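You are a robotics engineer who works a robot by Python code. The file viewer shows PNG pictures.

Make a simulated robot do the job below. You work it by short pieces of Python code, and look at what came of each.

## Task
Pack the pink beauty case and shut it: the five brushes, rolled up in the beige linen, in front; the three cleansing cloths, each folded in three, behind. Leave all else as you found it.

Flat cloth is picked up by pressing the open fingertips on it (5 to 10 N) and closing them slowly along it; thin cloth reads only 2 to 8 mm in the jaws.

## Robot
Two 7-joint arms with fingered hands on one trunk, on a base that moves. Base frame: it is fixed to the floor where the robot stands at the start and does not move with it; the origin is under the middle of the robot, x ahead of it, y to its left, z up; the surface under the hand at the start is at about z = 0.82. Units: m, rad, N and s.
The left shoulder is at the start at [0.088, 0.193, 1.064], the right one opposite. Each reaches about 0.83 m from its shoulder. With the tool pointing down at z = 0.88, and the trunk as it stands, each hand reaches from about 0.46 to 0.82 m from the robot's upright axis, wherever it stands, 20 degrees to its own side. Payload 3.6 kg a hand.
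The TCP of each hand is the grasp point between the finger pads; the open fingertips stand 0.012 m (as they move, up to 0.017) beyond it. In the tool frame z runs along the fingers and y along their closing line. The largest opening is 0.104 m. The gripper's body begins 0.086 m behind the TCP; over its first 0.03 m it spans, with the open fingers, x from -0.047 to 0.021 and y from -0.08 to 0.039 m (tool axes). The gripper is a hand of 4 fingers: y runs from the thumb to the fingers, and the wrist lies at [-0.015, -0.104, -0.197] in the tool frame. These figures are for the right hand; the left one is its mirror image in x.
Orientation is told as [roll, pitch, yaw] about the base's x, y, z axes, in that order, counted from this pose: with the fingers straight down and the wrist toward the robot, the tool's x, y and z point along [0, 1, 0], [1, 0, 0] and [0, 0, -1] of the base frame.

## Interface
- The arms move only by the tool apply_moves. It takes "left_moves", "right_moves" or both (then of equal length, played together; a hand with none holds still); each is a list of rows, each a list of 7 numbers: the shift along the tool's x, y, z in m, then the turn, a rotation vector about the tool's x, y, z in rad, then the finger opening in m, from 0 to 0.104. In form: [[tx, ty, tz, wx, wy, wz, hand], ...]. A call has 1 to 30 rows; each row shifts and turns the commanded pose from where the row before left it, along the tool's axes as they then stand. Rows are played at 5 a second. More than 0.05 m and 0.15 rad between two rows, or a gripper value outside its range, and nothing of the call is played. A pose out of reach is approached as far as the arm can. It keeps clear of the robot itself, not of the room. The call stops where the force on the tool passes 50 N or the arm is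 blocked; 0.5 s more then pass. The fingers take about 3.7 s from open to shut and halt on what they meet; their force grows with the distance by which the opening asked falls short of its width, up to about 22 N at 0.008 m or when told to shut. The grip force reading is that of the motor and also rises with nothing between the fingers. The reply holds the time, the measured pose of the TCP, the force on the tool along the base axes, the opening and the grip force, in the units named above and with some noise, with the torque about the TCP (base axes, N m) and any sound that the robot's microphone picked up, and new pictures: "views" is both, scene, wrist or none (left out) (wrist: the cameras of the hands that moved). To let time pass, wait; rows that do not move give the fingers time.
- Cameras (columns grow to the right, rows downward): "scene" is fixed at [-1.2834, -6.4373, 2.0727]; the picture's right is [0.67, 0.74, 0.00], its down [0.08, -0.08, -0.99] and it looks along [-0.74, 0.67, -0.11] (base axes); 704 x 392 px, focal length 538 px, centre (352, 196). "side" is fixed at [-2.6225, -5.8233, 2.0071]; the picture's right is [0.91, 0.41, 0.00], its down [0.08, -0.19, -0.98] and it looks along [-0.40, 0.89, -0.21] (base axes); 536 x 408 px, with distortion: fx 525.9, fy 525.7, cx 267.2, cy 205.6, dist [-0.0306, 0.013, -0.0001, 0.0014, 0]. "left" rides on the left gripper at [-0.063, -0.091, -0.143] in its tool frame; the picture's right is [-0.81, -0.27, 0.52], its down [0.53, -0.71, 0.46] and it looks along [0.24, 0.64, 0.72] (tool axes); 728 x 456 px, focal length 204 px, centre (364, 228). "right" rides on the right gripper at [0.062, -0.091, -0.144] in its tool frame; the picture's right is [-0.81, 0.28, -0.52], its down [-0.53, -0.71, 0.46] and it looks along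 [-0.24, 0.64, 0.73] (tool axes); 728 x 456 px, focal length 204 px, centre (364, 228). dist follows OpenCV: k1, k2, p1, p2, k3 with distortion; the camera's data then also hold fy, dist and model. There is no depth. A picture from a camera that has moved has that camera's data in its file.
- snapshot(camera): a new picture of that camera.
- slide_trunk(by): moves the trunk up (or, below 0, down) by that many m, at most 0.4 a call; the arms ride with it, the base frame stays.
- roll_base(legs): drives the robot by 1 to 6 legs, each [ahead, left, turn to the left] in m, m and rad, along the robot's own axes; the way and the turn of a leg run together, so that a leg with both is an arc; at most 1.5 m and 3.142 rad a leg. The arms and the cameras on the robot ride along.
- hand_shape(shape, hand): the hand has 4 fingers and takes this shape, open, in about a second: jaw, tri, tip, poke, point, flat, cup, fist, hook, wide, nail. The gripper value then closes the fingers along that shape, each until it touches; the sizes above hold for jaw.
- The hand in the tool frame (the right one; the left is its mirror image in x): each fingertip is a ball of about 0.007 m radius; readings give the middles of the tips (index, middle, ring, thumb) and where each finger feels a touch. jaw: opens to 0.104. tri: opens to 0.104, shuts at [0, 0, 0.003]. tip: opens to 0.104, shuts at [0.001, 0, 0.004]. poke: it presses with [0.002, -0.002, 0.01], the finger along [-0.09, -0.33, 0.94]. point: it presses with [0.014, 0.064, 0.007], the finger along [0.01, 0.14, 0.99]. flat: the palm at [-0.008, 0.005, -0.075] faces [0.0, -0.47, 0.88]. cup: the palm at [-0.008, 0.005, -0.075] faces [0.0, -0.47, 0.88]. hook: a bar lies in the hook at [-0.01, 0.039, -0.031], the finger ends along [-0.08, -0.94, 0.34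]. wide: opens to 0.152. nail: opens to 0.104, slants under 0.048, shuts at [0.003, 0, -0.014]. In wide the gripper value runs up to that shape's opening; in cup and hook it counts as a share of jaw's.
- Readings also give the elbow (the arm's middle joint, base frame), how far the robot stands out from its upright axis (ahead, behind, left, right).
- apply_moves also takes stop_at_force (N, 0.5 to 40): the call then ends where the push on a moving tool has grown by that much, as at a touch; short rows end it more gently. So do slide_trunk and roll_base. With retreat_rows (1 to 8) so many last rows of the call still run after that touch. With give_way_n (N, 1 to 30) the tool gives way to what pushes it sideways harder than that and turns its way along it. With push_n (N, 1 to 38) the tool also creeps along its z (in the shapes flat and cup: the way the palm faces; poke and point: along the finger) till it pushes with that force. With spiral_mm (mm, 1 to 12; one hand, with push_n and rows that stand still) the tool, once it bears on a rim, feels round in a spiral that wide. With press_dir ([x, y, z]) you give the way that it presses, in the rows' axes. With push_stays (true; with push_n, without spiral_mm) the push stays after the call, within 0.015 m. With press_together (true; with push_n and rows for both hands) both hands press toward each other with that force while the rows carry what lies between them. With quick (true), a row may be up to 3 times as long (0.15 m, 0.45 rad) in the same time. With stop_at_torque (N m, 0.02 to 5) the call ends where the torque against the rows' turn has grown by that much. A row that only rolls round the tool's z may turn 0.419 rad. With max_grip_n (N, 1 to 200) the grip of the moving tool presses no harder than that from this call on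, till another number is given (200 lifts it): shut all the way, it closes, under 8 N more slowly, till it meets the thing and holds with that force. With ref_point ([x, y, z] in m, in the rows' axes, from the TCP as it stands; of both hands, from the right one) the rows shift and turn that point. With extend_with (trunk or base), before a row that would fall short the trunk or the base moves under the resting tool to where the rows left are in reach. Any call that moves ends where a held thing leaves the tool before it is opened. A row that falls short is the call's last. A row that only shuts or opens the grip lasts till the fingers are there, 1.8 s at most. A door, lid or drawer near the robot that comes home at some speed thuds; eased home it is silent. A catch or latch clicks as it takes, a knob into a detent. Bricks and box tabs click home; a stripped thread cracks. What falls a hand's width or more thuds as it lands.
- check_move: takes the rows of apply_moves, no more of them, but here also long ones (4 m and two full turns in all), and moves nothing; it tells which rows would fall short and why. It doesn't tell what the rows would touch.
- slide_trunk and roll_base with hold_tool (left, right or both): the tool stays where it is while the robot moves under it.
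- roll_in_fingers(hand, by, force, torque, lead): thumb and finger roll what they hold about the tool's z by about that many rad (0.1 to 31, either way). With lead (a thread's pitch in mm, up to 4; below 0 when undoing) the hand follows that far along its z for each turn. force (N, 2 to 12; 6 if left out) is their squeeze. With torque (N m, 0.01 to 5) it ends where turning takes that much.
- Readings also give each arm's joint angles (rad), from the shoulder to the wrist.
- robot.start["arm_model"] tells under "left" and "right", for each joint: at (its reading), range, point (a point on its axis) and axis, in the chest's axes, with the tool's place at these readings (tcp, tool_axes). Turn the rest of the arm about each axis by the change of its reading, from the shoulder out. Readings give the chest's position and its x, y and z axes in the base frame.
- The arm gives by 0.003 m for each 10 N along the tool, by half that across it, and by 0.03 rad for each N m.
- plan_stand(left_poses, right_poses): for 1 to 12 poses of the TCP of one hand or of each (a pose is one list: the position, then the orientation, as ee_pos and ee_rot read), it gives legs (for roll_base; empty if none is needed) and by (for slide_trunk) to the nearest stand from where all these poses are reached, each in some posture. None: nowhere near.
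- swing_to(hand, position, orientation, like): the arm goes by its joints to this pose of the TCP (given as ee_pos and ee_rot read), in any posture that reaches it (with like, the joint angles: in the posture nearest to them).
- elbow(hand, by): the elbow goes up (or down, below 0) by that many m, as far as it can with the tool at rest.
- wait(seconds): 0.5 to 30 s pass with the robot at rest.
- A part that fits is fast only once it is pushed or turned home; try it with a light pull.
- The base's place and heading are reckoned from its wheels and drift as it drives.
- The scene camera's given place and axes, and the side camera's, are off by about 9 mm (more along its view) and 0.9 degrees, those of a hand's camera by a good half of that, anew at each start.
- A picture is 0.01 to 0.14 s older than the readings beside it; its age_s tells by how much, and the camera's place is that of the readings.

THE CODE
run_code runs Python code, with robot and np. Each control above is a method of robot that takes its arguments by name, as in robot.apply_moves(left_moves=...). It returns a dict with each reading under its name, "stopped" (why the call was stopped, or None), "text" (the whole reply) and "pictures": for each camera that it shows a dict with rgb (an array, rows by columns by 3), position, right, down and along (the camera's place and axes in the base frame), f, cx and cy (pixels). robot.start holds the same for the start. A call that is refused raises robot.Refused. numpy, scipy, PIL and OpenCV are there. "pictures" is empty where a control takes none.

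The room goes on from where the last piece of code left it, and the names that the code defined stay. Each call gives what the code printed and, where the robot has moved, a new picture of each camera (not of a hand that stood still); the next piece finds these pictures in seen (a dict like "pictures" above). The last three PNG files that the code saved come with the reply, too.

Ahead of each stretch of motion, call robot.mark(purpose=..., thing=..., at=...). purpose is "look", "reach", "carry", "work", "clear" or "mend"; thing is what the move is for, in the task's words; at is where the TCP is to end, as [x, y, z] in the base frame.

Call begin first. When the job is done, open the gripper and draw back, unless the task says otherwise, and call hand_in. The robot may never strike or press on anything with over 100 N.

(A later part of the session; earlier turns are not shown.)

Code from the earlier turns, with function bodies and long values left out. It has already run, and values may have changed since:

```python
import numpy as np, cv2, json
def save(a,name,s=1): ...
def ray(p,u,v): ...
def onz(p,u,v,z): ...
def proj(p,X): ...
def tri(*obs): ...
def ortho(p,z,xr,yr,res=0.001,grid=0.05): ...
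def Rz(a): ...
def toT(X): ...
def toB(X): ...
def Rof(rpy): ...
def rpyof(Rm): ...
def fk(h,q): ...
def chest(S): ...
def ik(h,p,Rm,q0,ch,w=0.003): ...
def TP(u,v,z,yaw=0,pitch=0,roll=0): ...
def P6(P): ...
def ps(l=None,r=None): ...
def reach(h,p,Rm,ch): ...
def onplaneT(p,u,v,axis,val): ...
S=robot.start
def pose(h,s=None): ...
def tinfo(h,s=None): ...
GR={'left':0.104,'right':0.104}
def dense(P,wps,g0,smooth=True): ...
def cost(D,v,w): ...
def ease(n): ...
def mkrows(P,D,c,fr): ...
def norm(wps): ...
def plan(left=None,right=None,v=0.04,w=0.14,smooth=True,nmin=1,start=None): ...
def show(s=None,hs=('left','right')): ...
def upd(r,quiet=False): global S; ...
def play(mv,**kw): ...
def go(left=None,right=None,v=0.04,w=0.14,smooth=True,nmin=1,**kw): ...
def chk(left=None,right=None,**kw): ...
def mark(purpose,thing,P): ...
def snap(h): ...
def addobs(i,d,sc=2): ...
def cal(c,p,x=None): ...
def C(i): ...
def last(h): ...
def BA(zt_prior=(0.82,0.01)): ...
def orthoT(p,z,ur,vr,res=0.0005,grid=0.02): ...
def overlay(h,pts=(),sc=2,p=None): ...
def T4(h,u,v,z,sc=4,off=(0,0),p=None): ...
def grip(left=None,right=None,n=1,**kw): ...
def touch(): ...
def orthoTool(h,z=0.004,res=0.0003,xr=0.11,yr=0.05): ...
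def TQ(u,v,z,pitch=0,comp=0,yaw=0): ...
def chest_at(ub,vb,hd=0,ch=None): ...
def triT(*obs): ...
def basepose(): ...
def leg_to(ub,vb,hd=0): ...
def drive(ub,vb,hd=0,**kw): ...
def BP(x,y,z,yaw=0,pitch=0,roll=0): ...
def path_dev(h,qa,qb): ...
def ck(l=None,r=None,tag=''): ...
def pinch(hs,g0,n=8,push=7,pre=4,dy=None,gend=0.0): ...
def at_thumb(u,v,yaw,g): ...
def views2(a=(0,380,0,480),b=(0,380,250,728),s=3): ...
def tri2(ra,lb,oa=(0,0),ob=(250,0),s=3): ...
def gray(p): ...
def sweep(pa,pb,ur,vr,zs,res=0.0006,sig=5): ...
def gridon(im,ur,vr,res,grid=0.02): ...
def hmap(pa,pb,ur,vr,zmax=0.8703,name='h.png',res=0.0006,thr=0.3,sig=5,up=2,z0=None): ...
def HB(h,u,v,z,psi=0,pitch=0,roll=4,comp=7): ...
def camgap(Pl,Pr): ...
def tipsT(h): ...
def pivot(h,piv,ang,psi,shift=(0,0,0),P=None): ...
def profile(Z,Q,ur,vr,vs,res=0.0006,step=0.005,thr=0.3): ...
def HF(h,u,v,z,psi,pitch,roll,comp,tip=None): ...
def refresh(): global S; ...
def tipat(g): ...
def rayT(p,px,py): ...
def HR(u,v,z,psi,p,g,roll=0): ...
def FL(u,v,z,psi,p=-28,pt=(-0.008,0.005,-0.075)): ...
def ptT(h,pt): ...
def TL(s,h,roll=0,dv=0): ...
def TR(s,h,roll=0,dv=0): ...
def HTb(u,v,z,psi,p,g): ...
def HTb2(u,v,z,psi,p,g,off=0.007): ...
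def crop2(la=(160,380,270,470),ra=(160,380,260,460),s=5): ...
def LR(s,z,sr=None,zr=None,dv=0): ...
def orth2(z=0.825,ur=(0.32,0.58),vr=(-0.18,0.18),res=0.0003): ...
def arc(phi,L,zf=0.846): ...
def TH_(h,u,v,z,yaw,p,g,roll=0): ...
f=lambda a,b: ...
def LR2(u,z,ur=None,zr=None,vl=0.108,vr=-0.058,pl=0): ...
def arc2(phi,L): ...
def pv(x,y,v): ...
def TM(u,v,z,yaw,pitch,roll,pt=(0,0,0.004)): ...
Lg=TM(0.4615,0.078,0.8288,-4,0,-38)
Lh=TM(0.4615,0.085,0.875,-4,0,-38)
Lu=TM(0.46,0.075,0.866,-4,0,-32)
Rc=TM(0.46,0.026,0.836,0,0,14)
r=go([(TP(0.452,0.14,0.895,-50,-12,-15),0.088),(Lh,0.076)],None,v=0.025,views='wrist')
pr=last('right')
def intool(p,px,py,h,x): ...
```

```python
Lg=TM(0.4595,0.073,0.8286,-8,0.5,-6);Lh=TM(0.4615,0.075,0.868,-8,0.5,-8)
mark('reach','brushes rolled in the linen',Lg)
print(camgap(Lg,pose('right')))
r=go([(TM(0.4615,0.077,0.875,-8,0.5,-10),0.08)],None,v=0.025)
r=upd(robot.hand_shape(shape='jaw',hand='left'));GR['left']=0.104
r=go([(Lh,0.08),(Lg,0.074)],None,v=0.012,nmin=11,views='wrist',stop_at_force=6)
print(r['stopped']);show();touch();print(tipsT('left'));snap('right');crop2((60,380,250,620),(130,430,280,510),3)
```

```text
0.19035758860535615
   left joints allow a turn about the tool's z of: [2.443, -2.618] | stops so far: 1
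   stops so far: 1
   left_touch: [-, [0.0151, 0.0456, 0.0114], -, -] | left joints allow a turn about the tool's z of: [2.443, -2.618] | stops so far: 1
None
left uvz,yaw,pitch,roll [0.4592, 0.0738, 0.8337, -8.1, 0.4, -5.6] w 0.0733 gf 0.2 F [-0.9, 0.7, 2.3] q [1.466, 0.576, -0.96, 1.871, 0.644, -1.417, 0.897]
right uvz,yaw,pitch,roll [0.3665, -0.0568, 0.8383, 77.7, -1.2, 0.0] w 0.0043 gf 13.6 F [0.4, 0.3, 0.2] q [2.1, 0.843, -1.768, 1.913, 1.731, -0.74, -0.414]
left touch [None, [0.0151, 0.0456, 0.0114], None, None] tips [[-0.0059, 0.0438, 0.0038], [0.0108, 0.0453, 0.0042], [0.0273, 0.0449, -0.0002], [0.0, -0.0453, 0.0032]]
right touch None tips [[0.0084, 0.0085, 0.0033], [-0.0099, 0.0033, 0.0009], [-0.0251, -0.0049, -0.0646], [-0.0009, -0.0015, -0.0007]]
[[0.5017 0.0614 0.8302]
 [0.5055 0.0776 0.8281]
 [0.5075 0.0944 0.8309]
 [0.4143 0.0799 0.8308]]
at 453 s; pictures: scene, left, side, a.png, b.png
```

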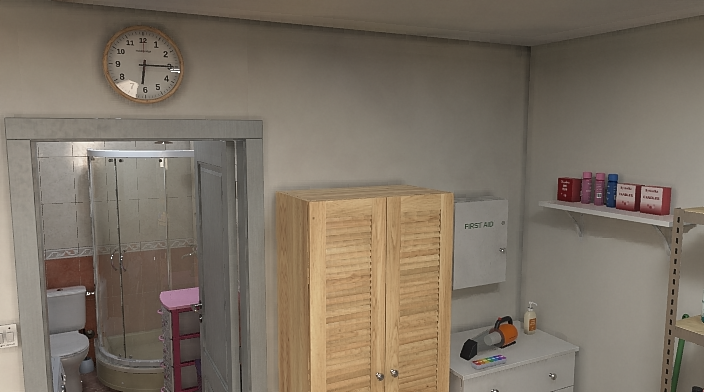

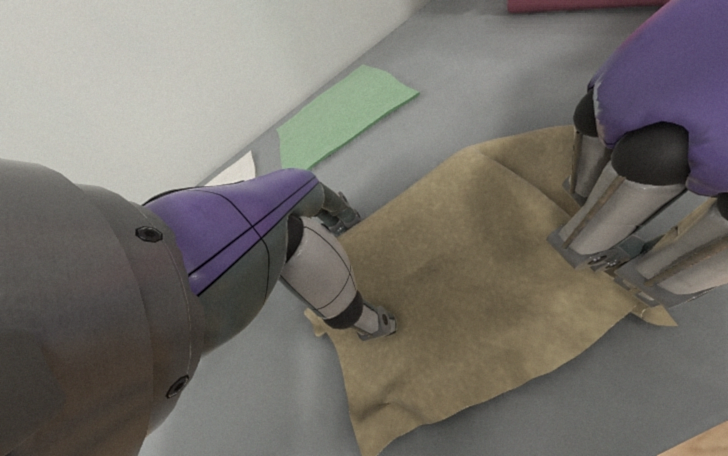

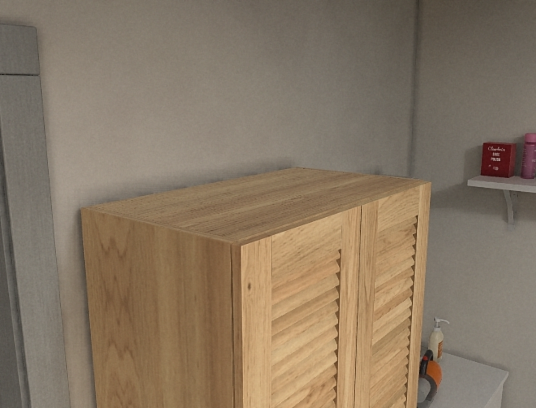

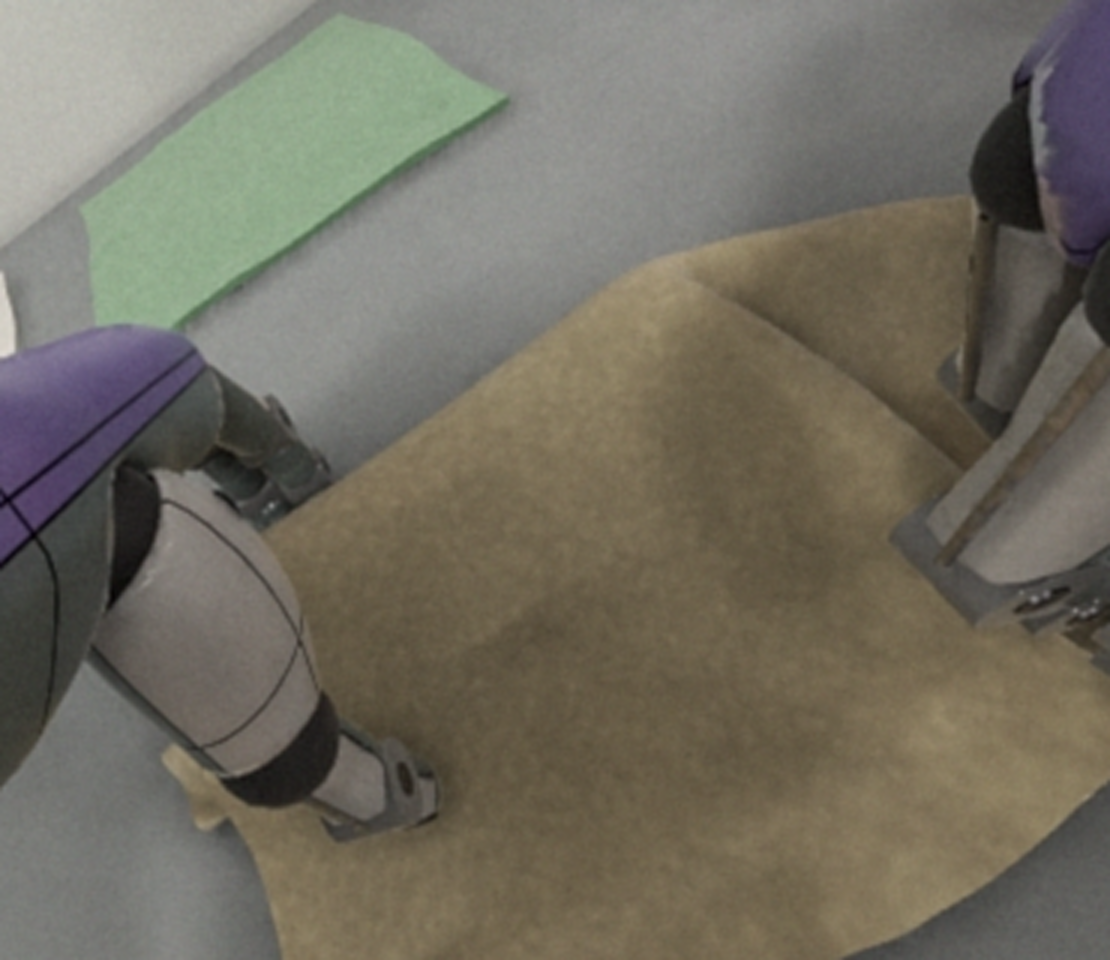

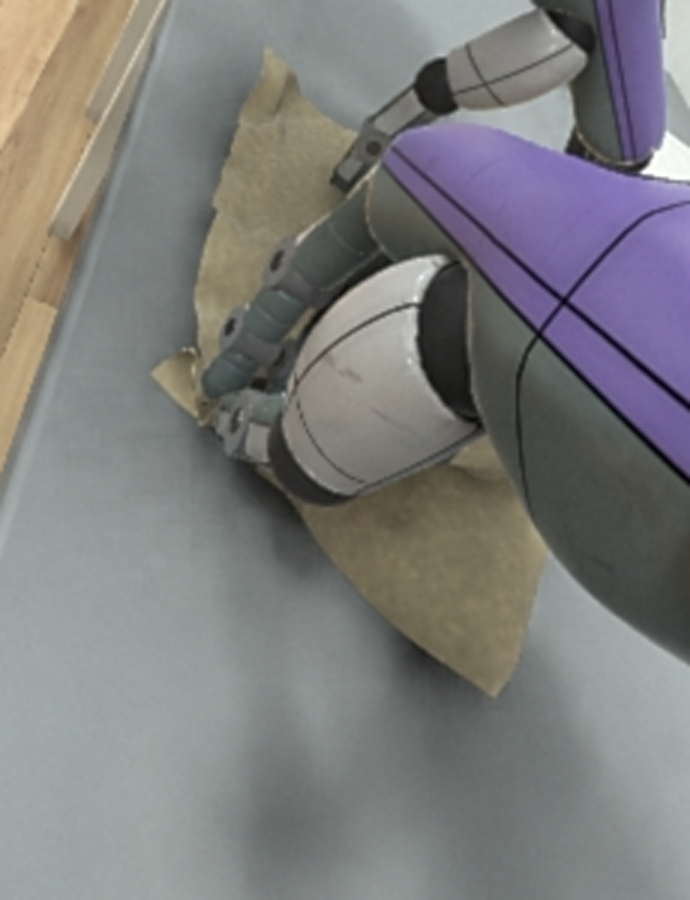

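```python
snap('left'); snap('right')
views2()
show()
```

```text
left uvz,yaw,pitch,roll [0.4592, 0.0738, 0.8337, -8.1, 0.4, -5.6] w 0.0733 gf 0.2 F [-0.9, 0.7, 2.3] q [1.466, 0.576, -0.96, 1.871, 0.644, -1.417, 0.897]
right uvz,yaw,pitch,roll [0.3665, -0.0568, 0.8383, 77.7, -1.2, 0.0] w 0.0043 gf 13.6 F [0.4, 0.3, 0.2] q [2.1, 0.843, -1.768, 1.913, 1.731, -0.74, -0.414]
at 453 s; pictures: a.png, b.png
```

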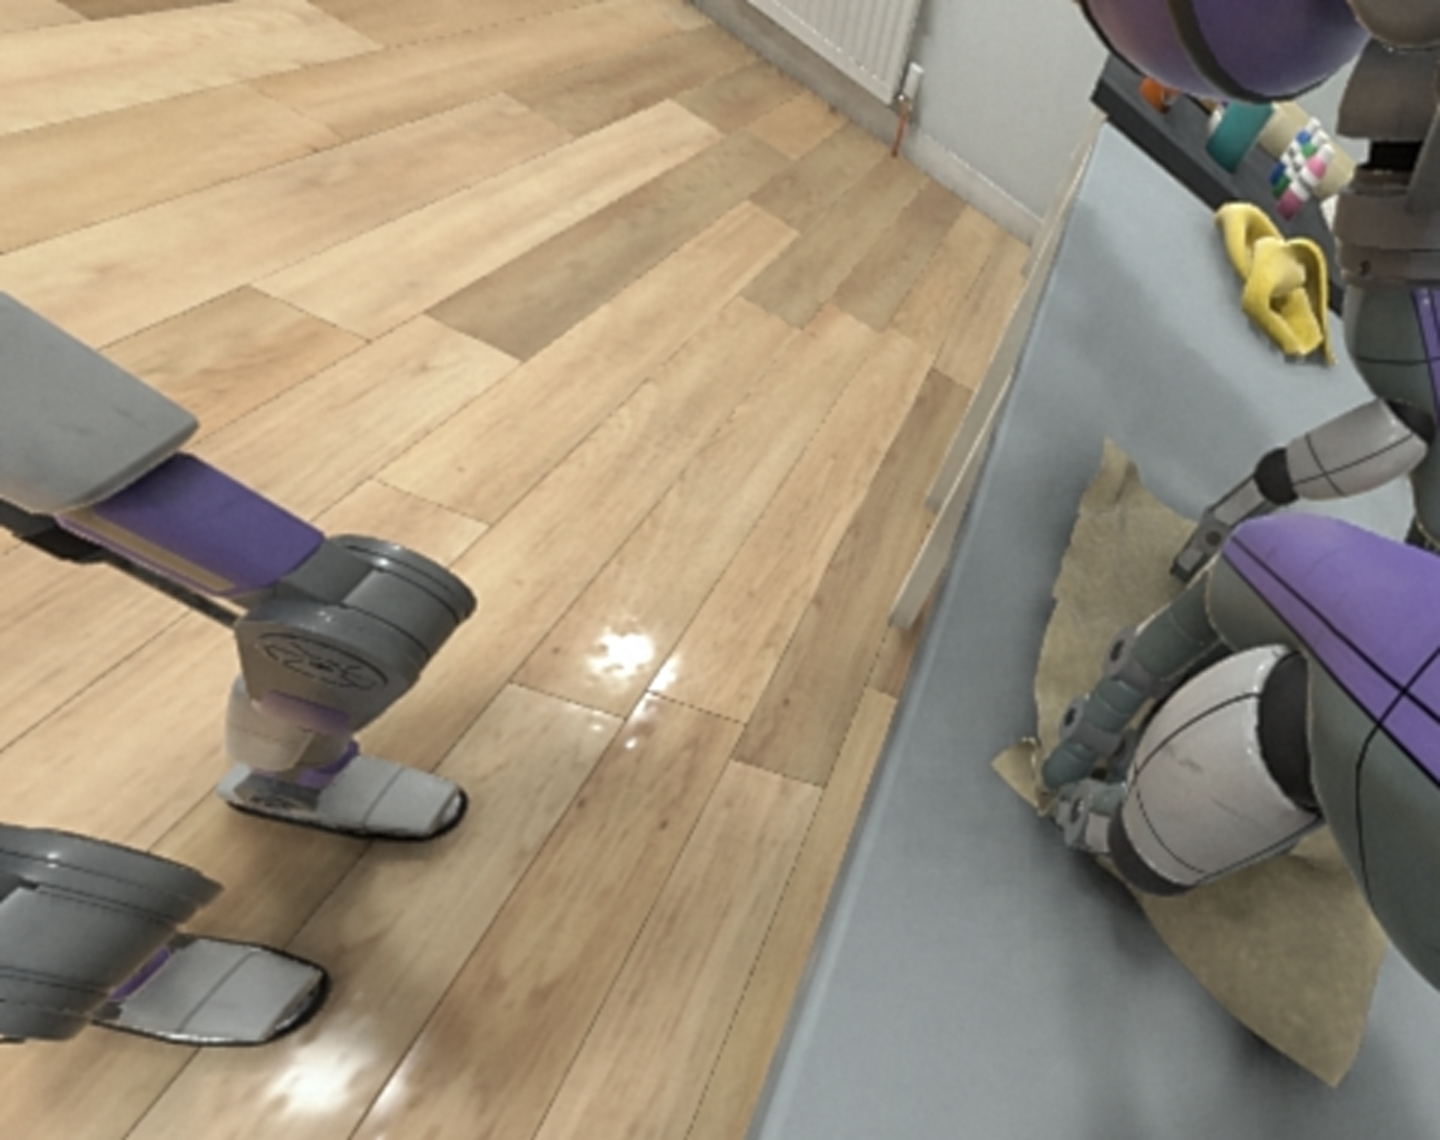

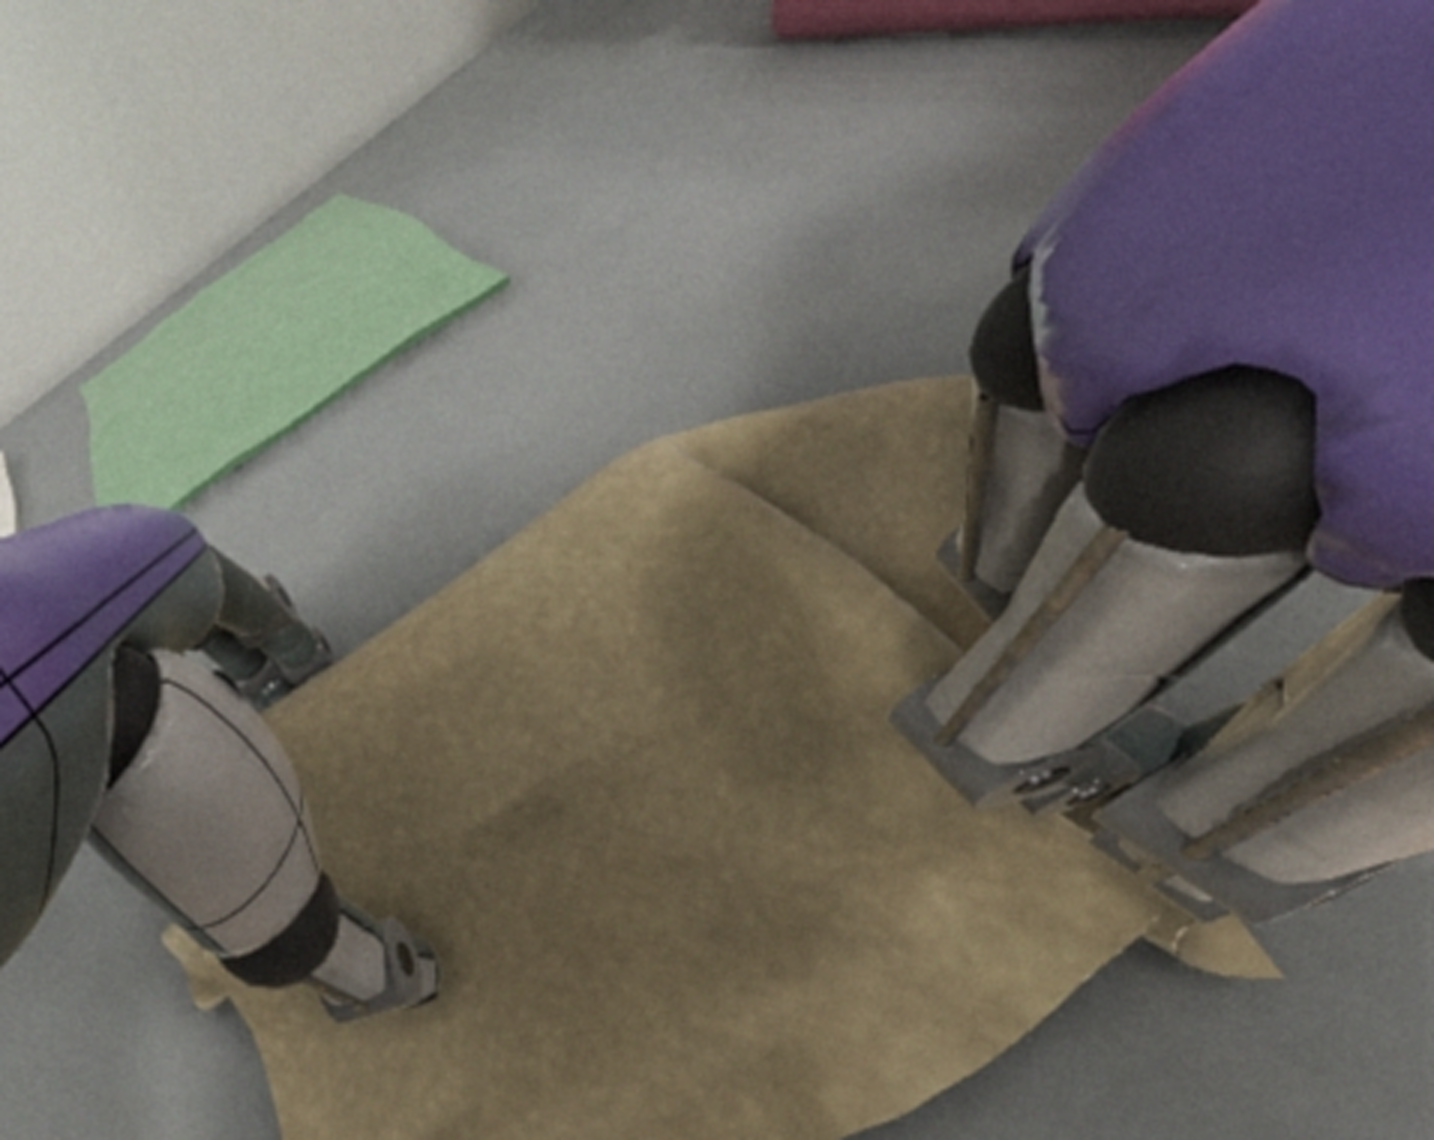

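```python
print(tipsT('left'))
P=TP(0.4592,0.0738,0.8330,-8.1,-0.9,-5.6)
mark('reach','linen roll with the five brushes',P)
r=go(left=[(P,0.074)],v=0.01,w=0.03,nmin=1)
print(tipsT('left'));show(hs=('left',))
r=grip(left=0.0,n=1,max_grip_n=9)
show(hs=('left',))
r=play({'left_moves':[[0,0,0,0,0,0,0]]*4},views='wrist')
show();touch();print(tipsT('left'))
snap('right');views2()
```

```text
[[0.5017 0.0614 0.8302]
 [0.5055 0.0776 0.8281]
 [0.5075 0.0944 0.8309]
 [0.4143 0.0799 0.8308]]
   left_touch: [-, [0.0152, 0.0442, 0.0121], -, -] | left joints allow a turn about the tool's z of: [2.618, -2.443] | stops so far: 1
[[0.5021 0.0612 0.8302]
 [0.505  0.0777 0.8283]
 [0.5079 0.0941 0.8309]
 [0.4148 0.0796 0.829 ]]
left uvz,yaw,pitch,roll [0.4596, 0.0736, 0.8328, -8.1, -0.8, -5.8] w 0.0729 gf 0.2 F [-0.5, 0.9, 2.4] q [1.454, 0.583, -0.96, 1.885, 0.621, -1.4, 0.906]
   left_touch: [[-0.0067, 0.0076, 0.0008], -, -, -] | left joints allow a turn about the tool's z of: [2.618, -2.443] | stops so far: 1
left uvz,yaw,pitch,roll [0.4595, 0.0736, 0.8317, -8.1, -0.6, -5.8] w 0.0195 gf 4.3 F [-0.9, 0.5, 0.3] q [1.454, 0.583, -0.96, 1.881, 0.625, -1.401, 0.904]
   left_touch: [[-0.0059, 0.0078, 0.004], -, -, -] | left joints allow a turn about the tool's z of: [2.618, -2.443] | stops so far: 1
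left uvz,yaw,pitch,roll [0.4595, 0.0736, 0.8327, -8.1, -0.6, -5.8] w 0.0059 gf 6.0 F [-0.5, 0.4, 2.4] q [1.456, 0.583, -0.96, 1.881, 0.625, -1.403, 0.904]
right uvz,yaw,pitch,roll [0.3666, -0.0567, 0.8382, 77.7, -1.1, -0.0] w 0.0043 gf 13.9 F [0.4, 0.4, 0.1] q [2.1, 0.843, -1.768, 1.913, 1.731, -0.74, -0.414]
left touch [[-0.0059, 0.0078, 0.004], None, None, None] tips [[-0.0074, 0.0098, 0.0047], [0.0109, -0.0027, 0.0031], [0.0271, 0.0083, -0.0002], [-0.0002, -0.0209, 0.0038]]
right touch None tips [[0.0084, 0.0085, 0.0033], [-0.0099, 0.0033, 0.0009], [-0.0251, -0.0049, -0.0646], [-0.0009, -0.0015, -0.0007]]
[[0.4681 0.0645 0.8289]
 [0.4583 0.0844 0.8285]
 [0.4715 0.0992 0.8302]
 [0.4387 0.076  0.8287]]
at 459 s; pictures: scene, left, side, a.png, b.png
```

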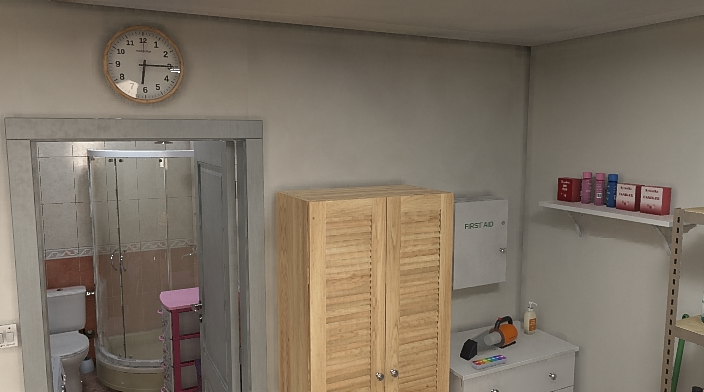

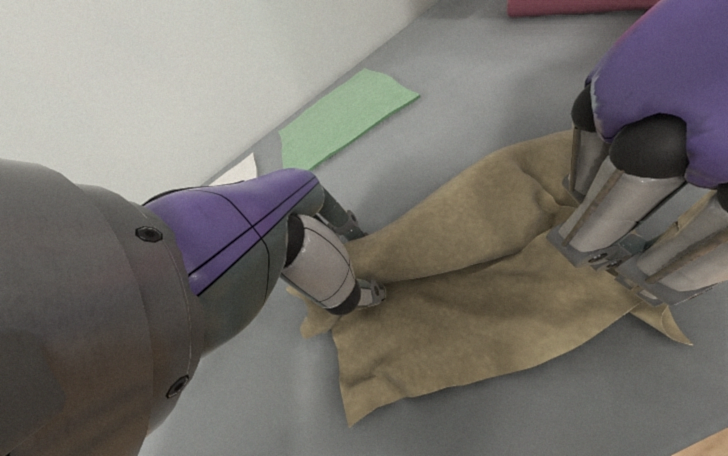

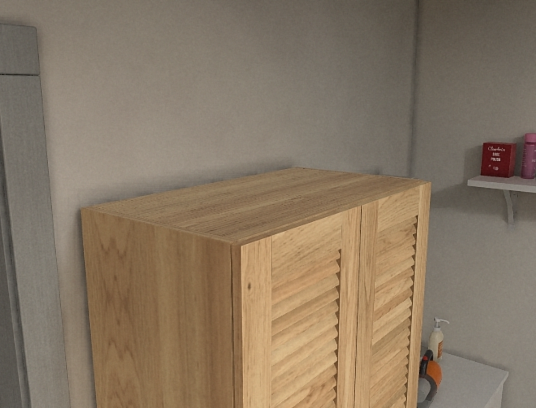

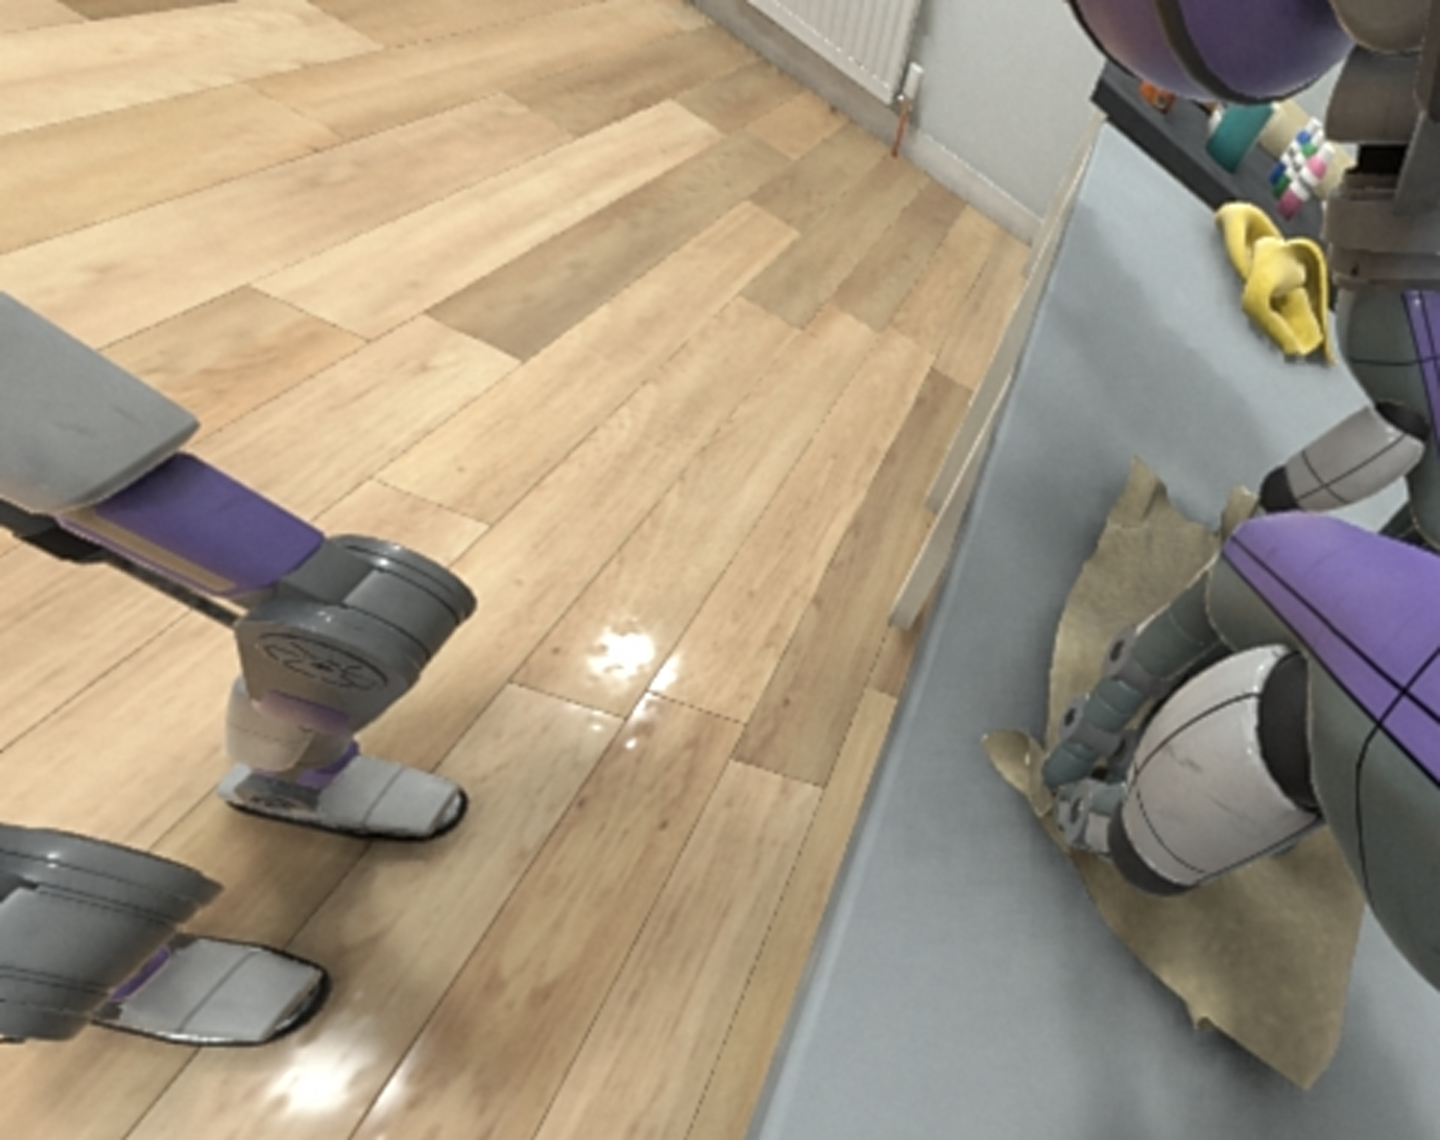

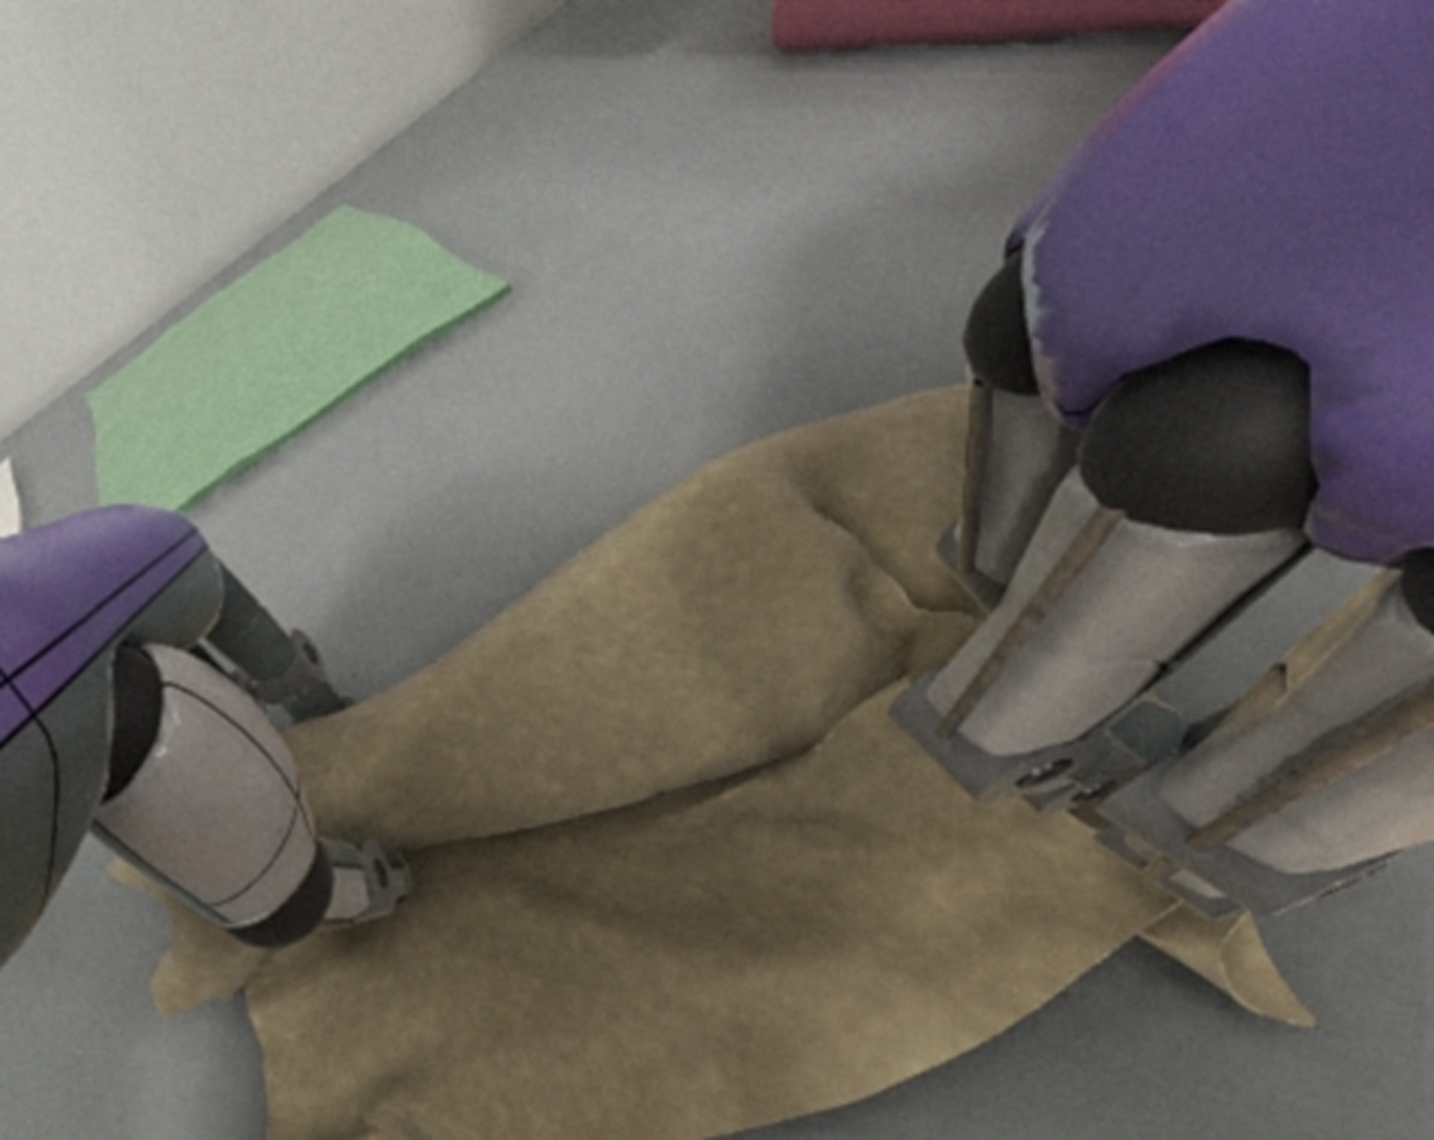

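```python
p=snap('left')
save(p['rgb'][110:440,270:620],'a.png',4)
save(orthoT(p,0.835,(0.33,0.56),(-0.14,0.16),0.0003),'b.png',1)
show();touch()
print(S['text'])
for px in [(347,243),(370,235),(400,212),(440,180),(490,153),(520,143),(570,129)]:
    print(px,[onplaneT(p,*px,2,z).round(3).tolist() for z in (0.83,0.845,0.86)])
for px in [(385,283),(430,274),(480,262),(520,250),(550,226)]:
    print(px,[onplaneT(p,*px,2,z).round(3).tolist() for z in (0.823,0.835)])
```

```text
left uvz,yaw,pitch,roll [0.4595, 0.0736, 0.8327, -8.1, -0.6, -5.8] w 0.0059 gf 6.0 F [-0.5, 0.4, 2.4] q [1.456, 0.583, -0.96, 1.881, 0.625, -1.403, 0.904]
right uvz,yaw,pitch,roll [0.3666, -0.0567, 0.8382, 77.7, -1.1, -0.0] w 0.0043 gf 13.9 F [0.4, 0.4, 0.1] q [2.1, 0.843, -1.768, 1.913, 1.731, -0.74, -0.414]
left touch [[-0.0059, 0.0078, 0.004], None, None, None] tips [[-0.0074, 0.0098, 0.0047], [0.0109, -0.0027, 0.0031], [0.0271, 0.0083, -0.0002], [-0.0002, -0.0209, 0.0038]]
right touch None tips [[0.0084, 0.0085, 0.0033], [-0.0099, 0.0033, 0.0009], [-0.0251, -0.0049, -0.0646], [-0.0009, -0.0015, -0.0007]]
time_s: 458.8
left_ee_pos: [0.4628, -0.0486, 0.8327]
left_ee_rot: [-0.101, -0.01, -0.405]
left_wrist_force: [-0.4, 0.5, 2.4]
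left_mean force: [-0.39, 0.54, 2.0]
left_moment: [-0.04, -0.07, 0.04]
left_gripper_width: 0.0059
left_grasp_force: 6.0
left_shape: jaw
left_fingertips: [[-0.0074, 0.0098, 0.0047], [0.0109, -0.0027, 0.0031], [0.0271, 0.0083, -0.0002], [-0.0002, -0.0209, 0.0038]]
left_touch: [[-0.0059, 0.0078, 0.004], -, -, -]
left_joint angles: [1.456, 0.583, -0.96, 1.881, 0.625, -1.403, 0.904]
left_elbow: [0.283, 0.287, 0.948]
right_ee_pos: [0.3392, -0.1503, 0.8382]
right_ee_rot: [0.0, -0.019, 1.093]
right_wrist_force: [0.5, 0.3, 0.1]
right_mean force: [0.43, 0.27, 0.02]
right_moment: [-0.05, 0.08, 0.02]
right_gripper_width: 0.0043
right_grasp_force: 13.9
right_shape: tri
right_fingertips: [[0.0084, 0.0085, 0.0033], [-0.0099, 0.0033, 0.0009], [-0.0251, -0.0049, -0.0646], [-0.0009, -0.0015, -0.0007]]
right_joint angles: [2.1, 0.843, -1.768, 1.913, 1.731, -0.74, -0.414]
right_elbow: [0.088, -0.438, 1.094]
left joints allow a turn about the tool's z of: [2.618, -2.443]
trunk travel left (down, up): [-0.339, 0.197]
robot x, y, heading: [-0.1008, 0.0353, -0.269]
stands out: [0.62, 0.28, 0.42, 0.47]
chest position: [-0.0407, 0.019, 1.1176]
chest axes: [[0.8154, -0.2249, -0.5335], [0.2659, 0.964, 0.0], [0.5142, -0.1419, 0.8458]]
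stops so far: 1
(347, 243) [[0.495, 0.077, 0.83], [0.481, 0.073, 0.845], [0.468, 0.069, 0.86]]
(370, 235) [[0.486, 0.053, 0.83], [0.473, 0.052, 0.845], [0.461, 0.05, 0.86]]
(400, 212) [[0.488, 0.017, 0.83], [0.475, 0.019, 0.845], [0.462, 0.021, 0.86]]
(440, 180) [[0.491, -0.031, 0.83], [0.478, -0.024, 0.845], [0.465, -0.017, 0.86]]
(490, 153) [[0.483, -0.078, 0.83], [0.471, -0.067, 0.845], [0.459, -0.055, 0.86]]
(520, 143) [[0.473, -0.099, 0.83], [0.462, -0.085, 0.845], [0.451, -0.072, 0.86]]
(570, 129) [[0.456, -0.127, 0.83], [0.447, -0.111, 0.845], [0.437, -0.094, 0.86]]
(385, 283) [[0.44, 0.064, 0.823], [0.434, 0.062, 0.835]]
(430, 274) [[0.425, 0.03, 0.823], [0.42, 0.031, 0.835]]
(480, 262) [[0.412, -0.004, 0.823], [0.408, -0.0, 0.835]]
(520, 250) [[0.404, -0.029, 0.823], [0.401, -0.024, 0.835]]
(550, 226) [[0.406, -0.055, 0.823], [0.403, -0.047, 0.835]]
at 459 s; pictures: a.png, b.png
```

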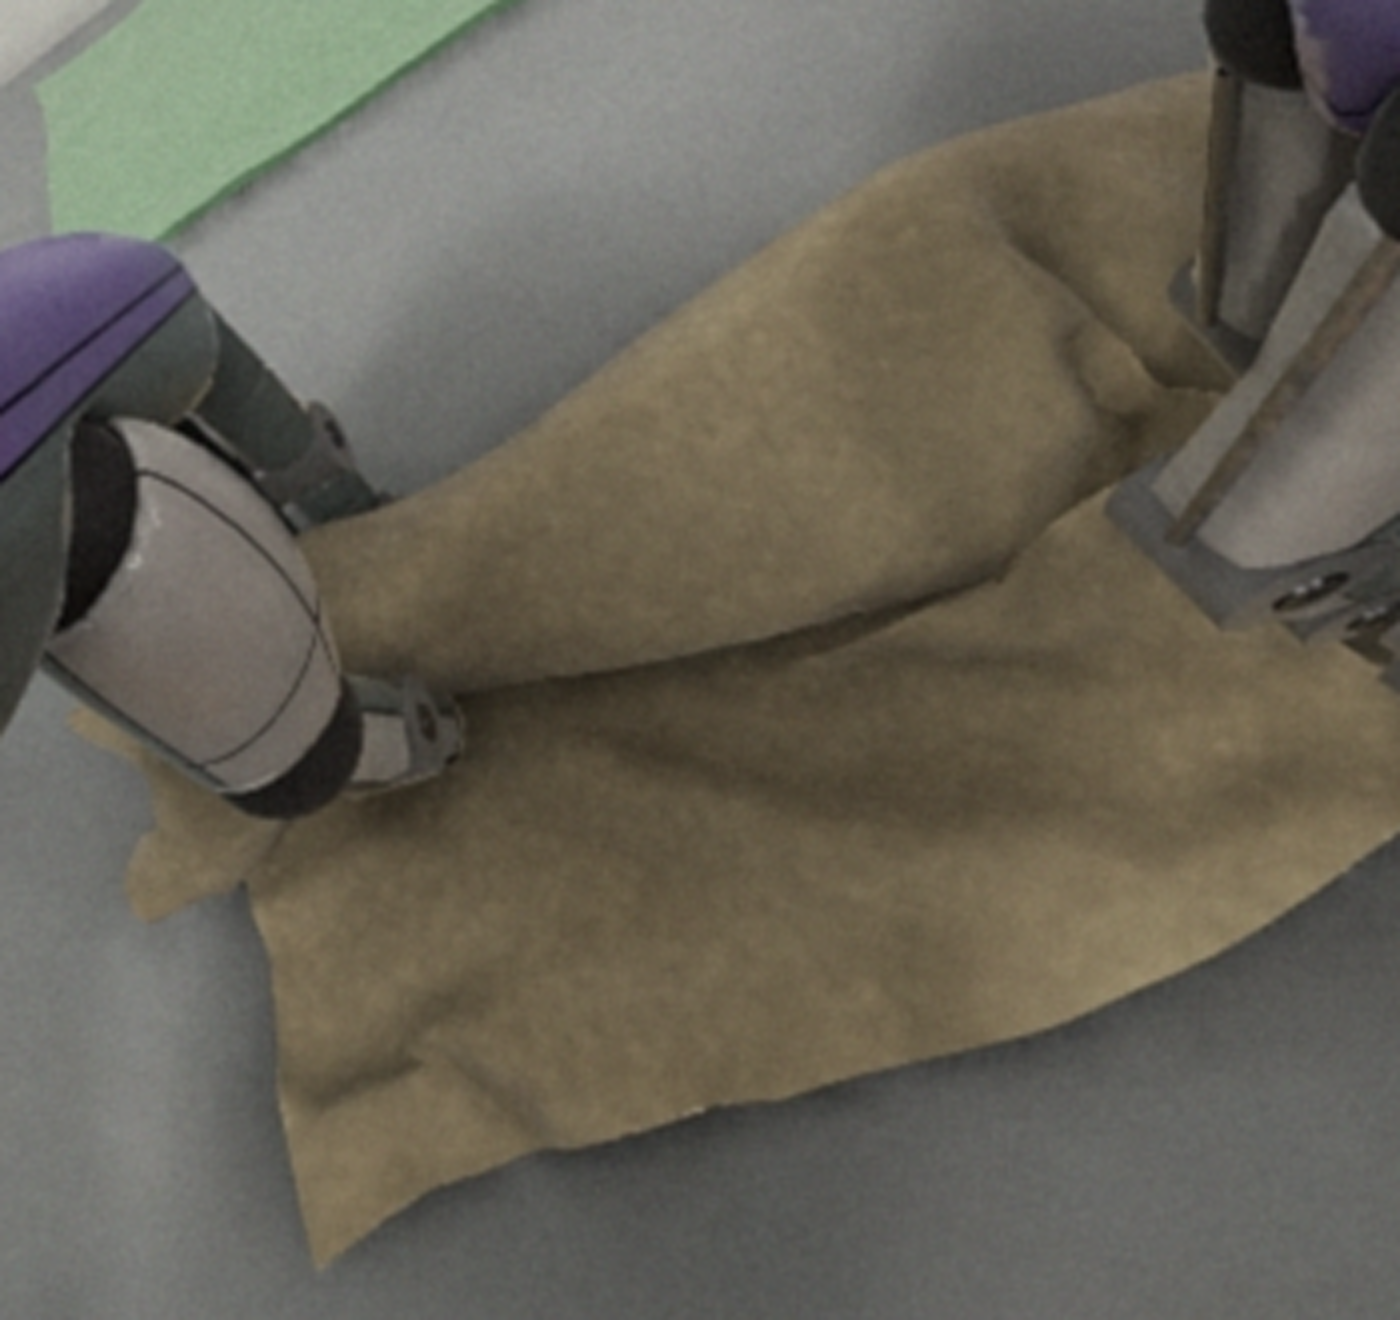

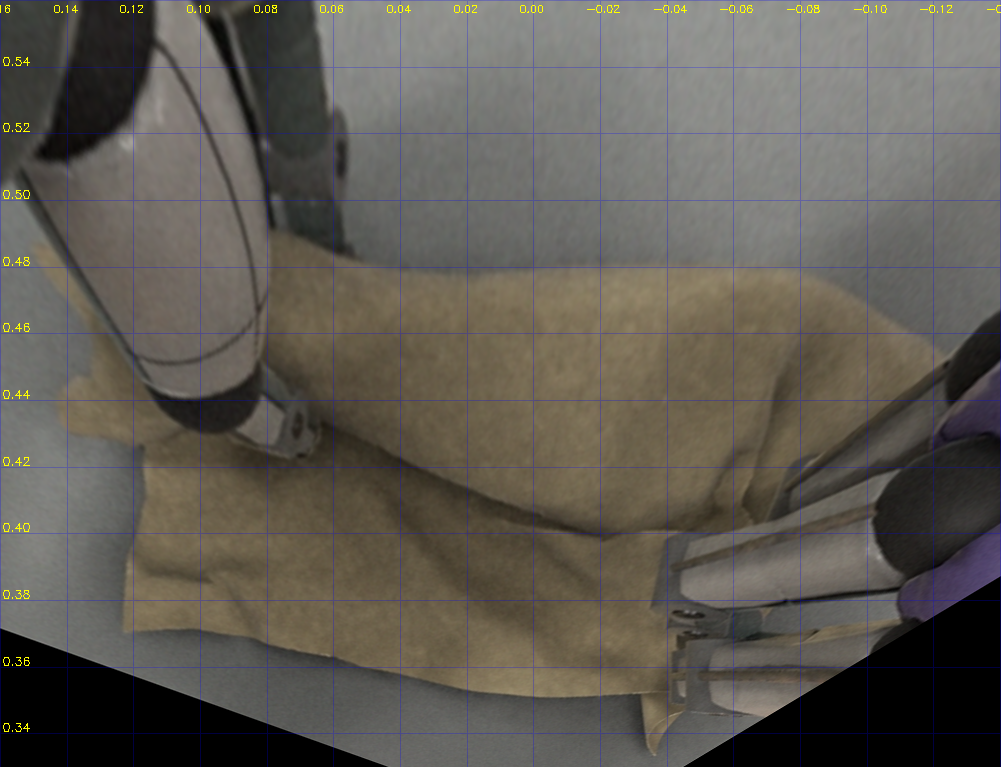

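```python
Pl=pose('left')
for rl,pt,yw in [(22,-12,8),(18,-12,8),(25,-10,5),(20,-5,10)]:
    Pr=TM(0.45,0.015,0.84,yw,pt,rl)
    print(rl,pt,yw,[round(camgap((Pl[0]+[0,0,dz],Pl[1]),Pr),3) for dz in (0,0.02,0.043)])
P1=TP(0.3665,-0.057,0.842,77.7,-1.2,0);P2=TP(0.372,-0.068,0.875,72,-3,2);P3=TP(0.42,-0.10,0.905,35,-10,12)
ck(r=[(P1,0.03),(P2,0.04),(P3,0.06)])
mark('clear','tail of the linen',P3)
r=go(right=[(P1,0.03)],nmin=3,max_grip_n=200)
r=go(right=[(P2,0.045),(P3,0.085)],v=0.025,w=0.12,views='wrist')
show();touch()
snap('left');views2(a=(60,456,100,560),b=(60,456,250,728))
```

```text
22 -12 8 [np.float64(0.051), np.float64(0.055), np.float64(0.068)]
18 -12 8 [np.float64(0.044), np.float64(0.05), np.float64(0.064)]
25 -10 5 [np.float64(0.049), np.float64(0.052), np.float64(0.064)]
20 -5 10 [np.float64(0.04), np.float64(0.039), np.float64(0.049)]
 | every row is in reach
   left_touch: [[-0.0068, 0.0088, -0.0005], [0.0148, -0.0043, 0.011], -, [-0.0015, -0.0158, -0.0078]] | right joints allow a turn about the tool's z of: [2.269, -2.793] | stops so far: 1
   left_touch: [[-0.0062, 0.009, 0.0018], [0.0149, -0.0055, 0.0108], -, [-0.0006, -0.0165, -0.0096]] | right joints allow a turn about the tool's z of: [2.618, 0.0] | stops so far: 1
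left uvz,yaw,pitch,roll [0.4594, 0.0736, 0.8328, -8.1, -0.6, -5.8] w 0.0047 gf 8.6 F [-0.8, 0.5, 2.6] q [1.456, 0.583, -0.96, 1.883, 0.627, -1.403, 0.904]
right uvz,yaw,pitch,roll [0.4204, -0.0997, 0.9048, 34.9, -10.1, 12.3] w 0.085 gf 0.0 F [0.4, 0.2, 0.1] q [2.194, 1.038, -1.758, 2.004, 1.384, -0.6, 0.496]
left touch [[-0.0062, 0.009, 0.0018], [0.0149, -0.0055, 0.0108], None, [-0.0006, -0.0165, -0.0096]] tips [[-0.0074, 0.0098, 0.0047], [0.0096, -0.0029, 0.0026], [0.0263, 0.0056, -0.0005], [0.0006, -0.0193, 0.0031]]
right touch None tips [[0.0087, 0.0491, 0.0041], [-0.009, 0.0489, 0.0039], [-0.0247, -0.007, -0.0551], [0.0007, -0.0495, 0.0026]]
at 464 s; pictures: scene, right, side, a.png, b.png
```

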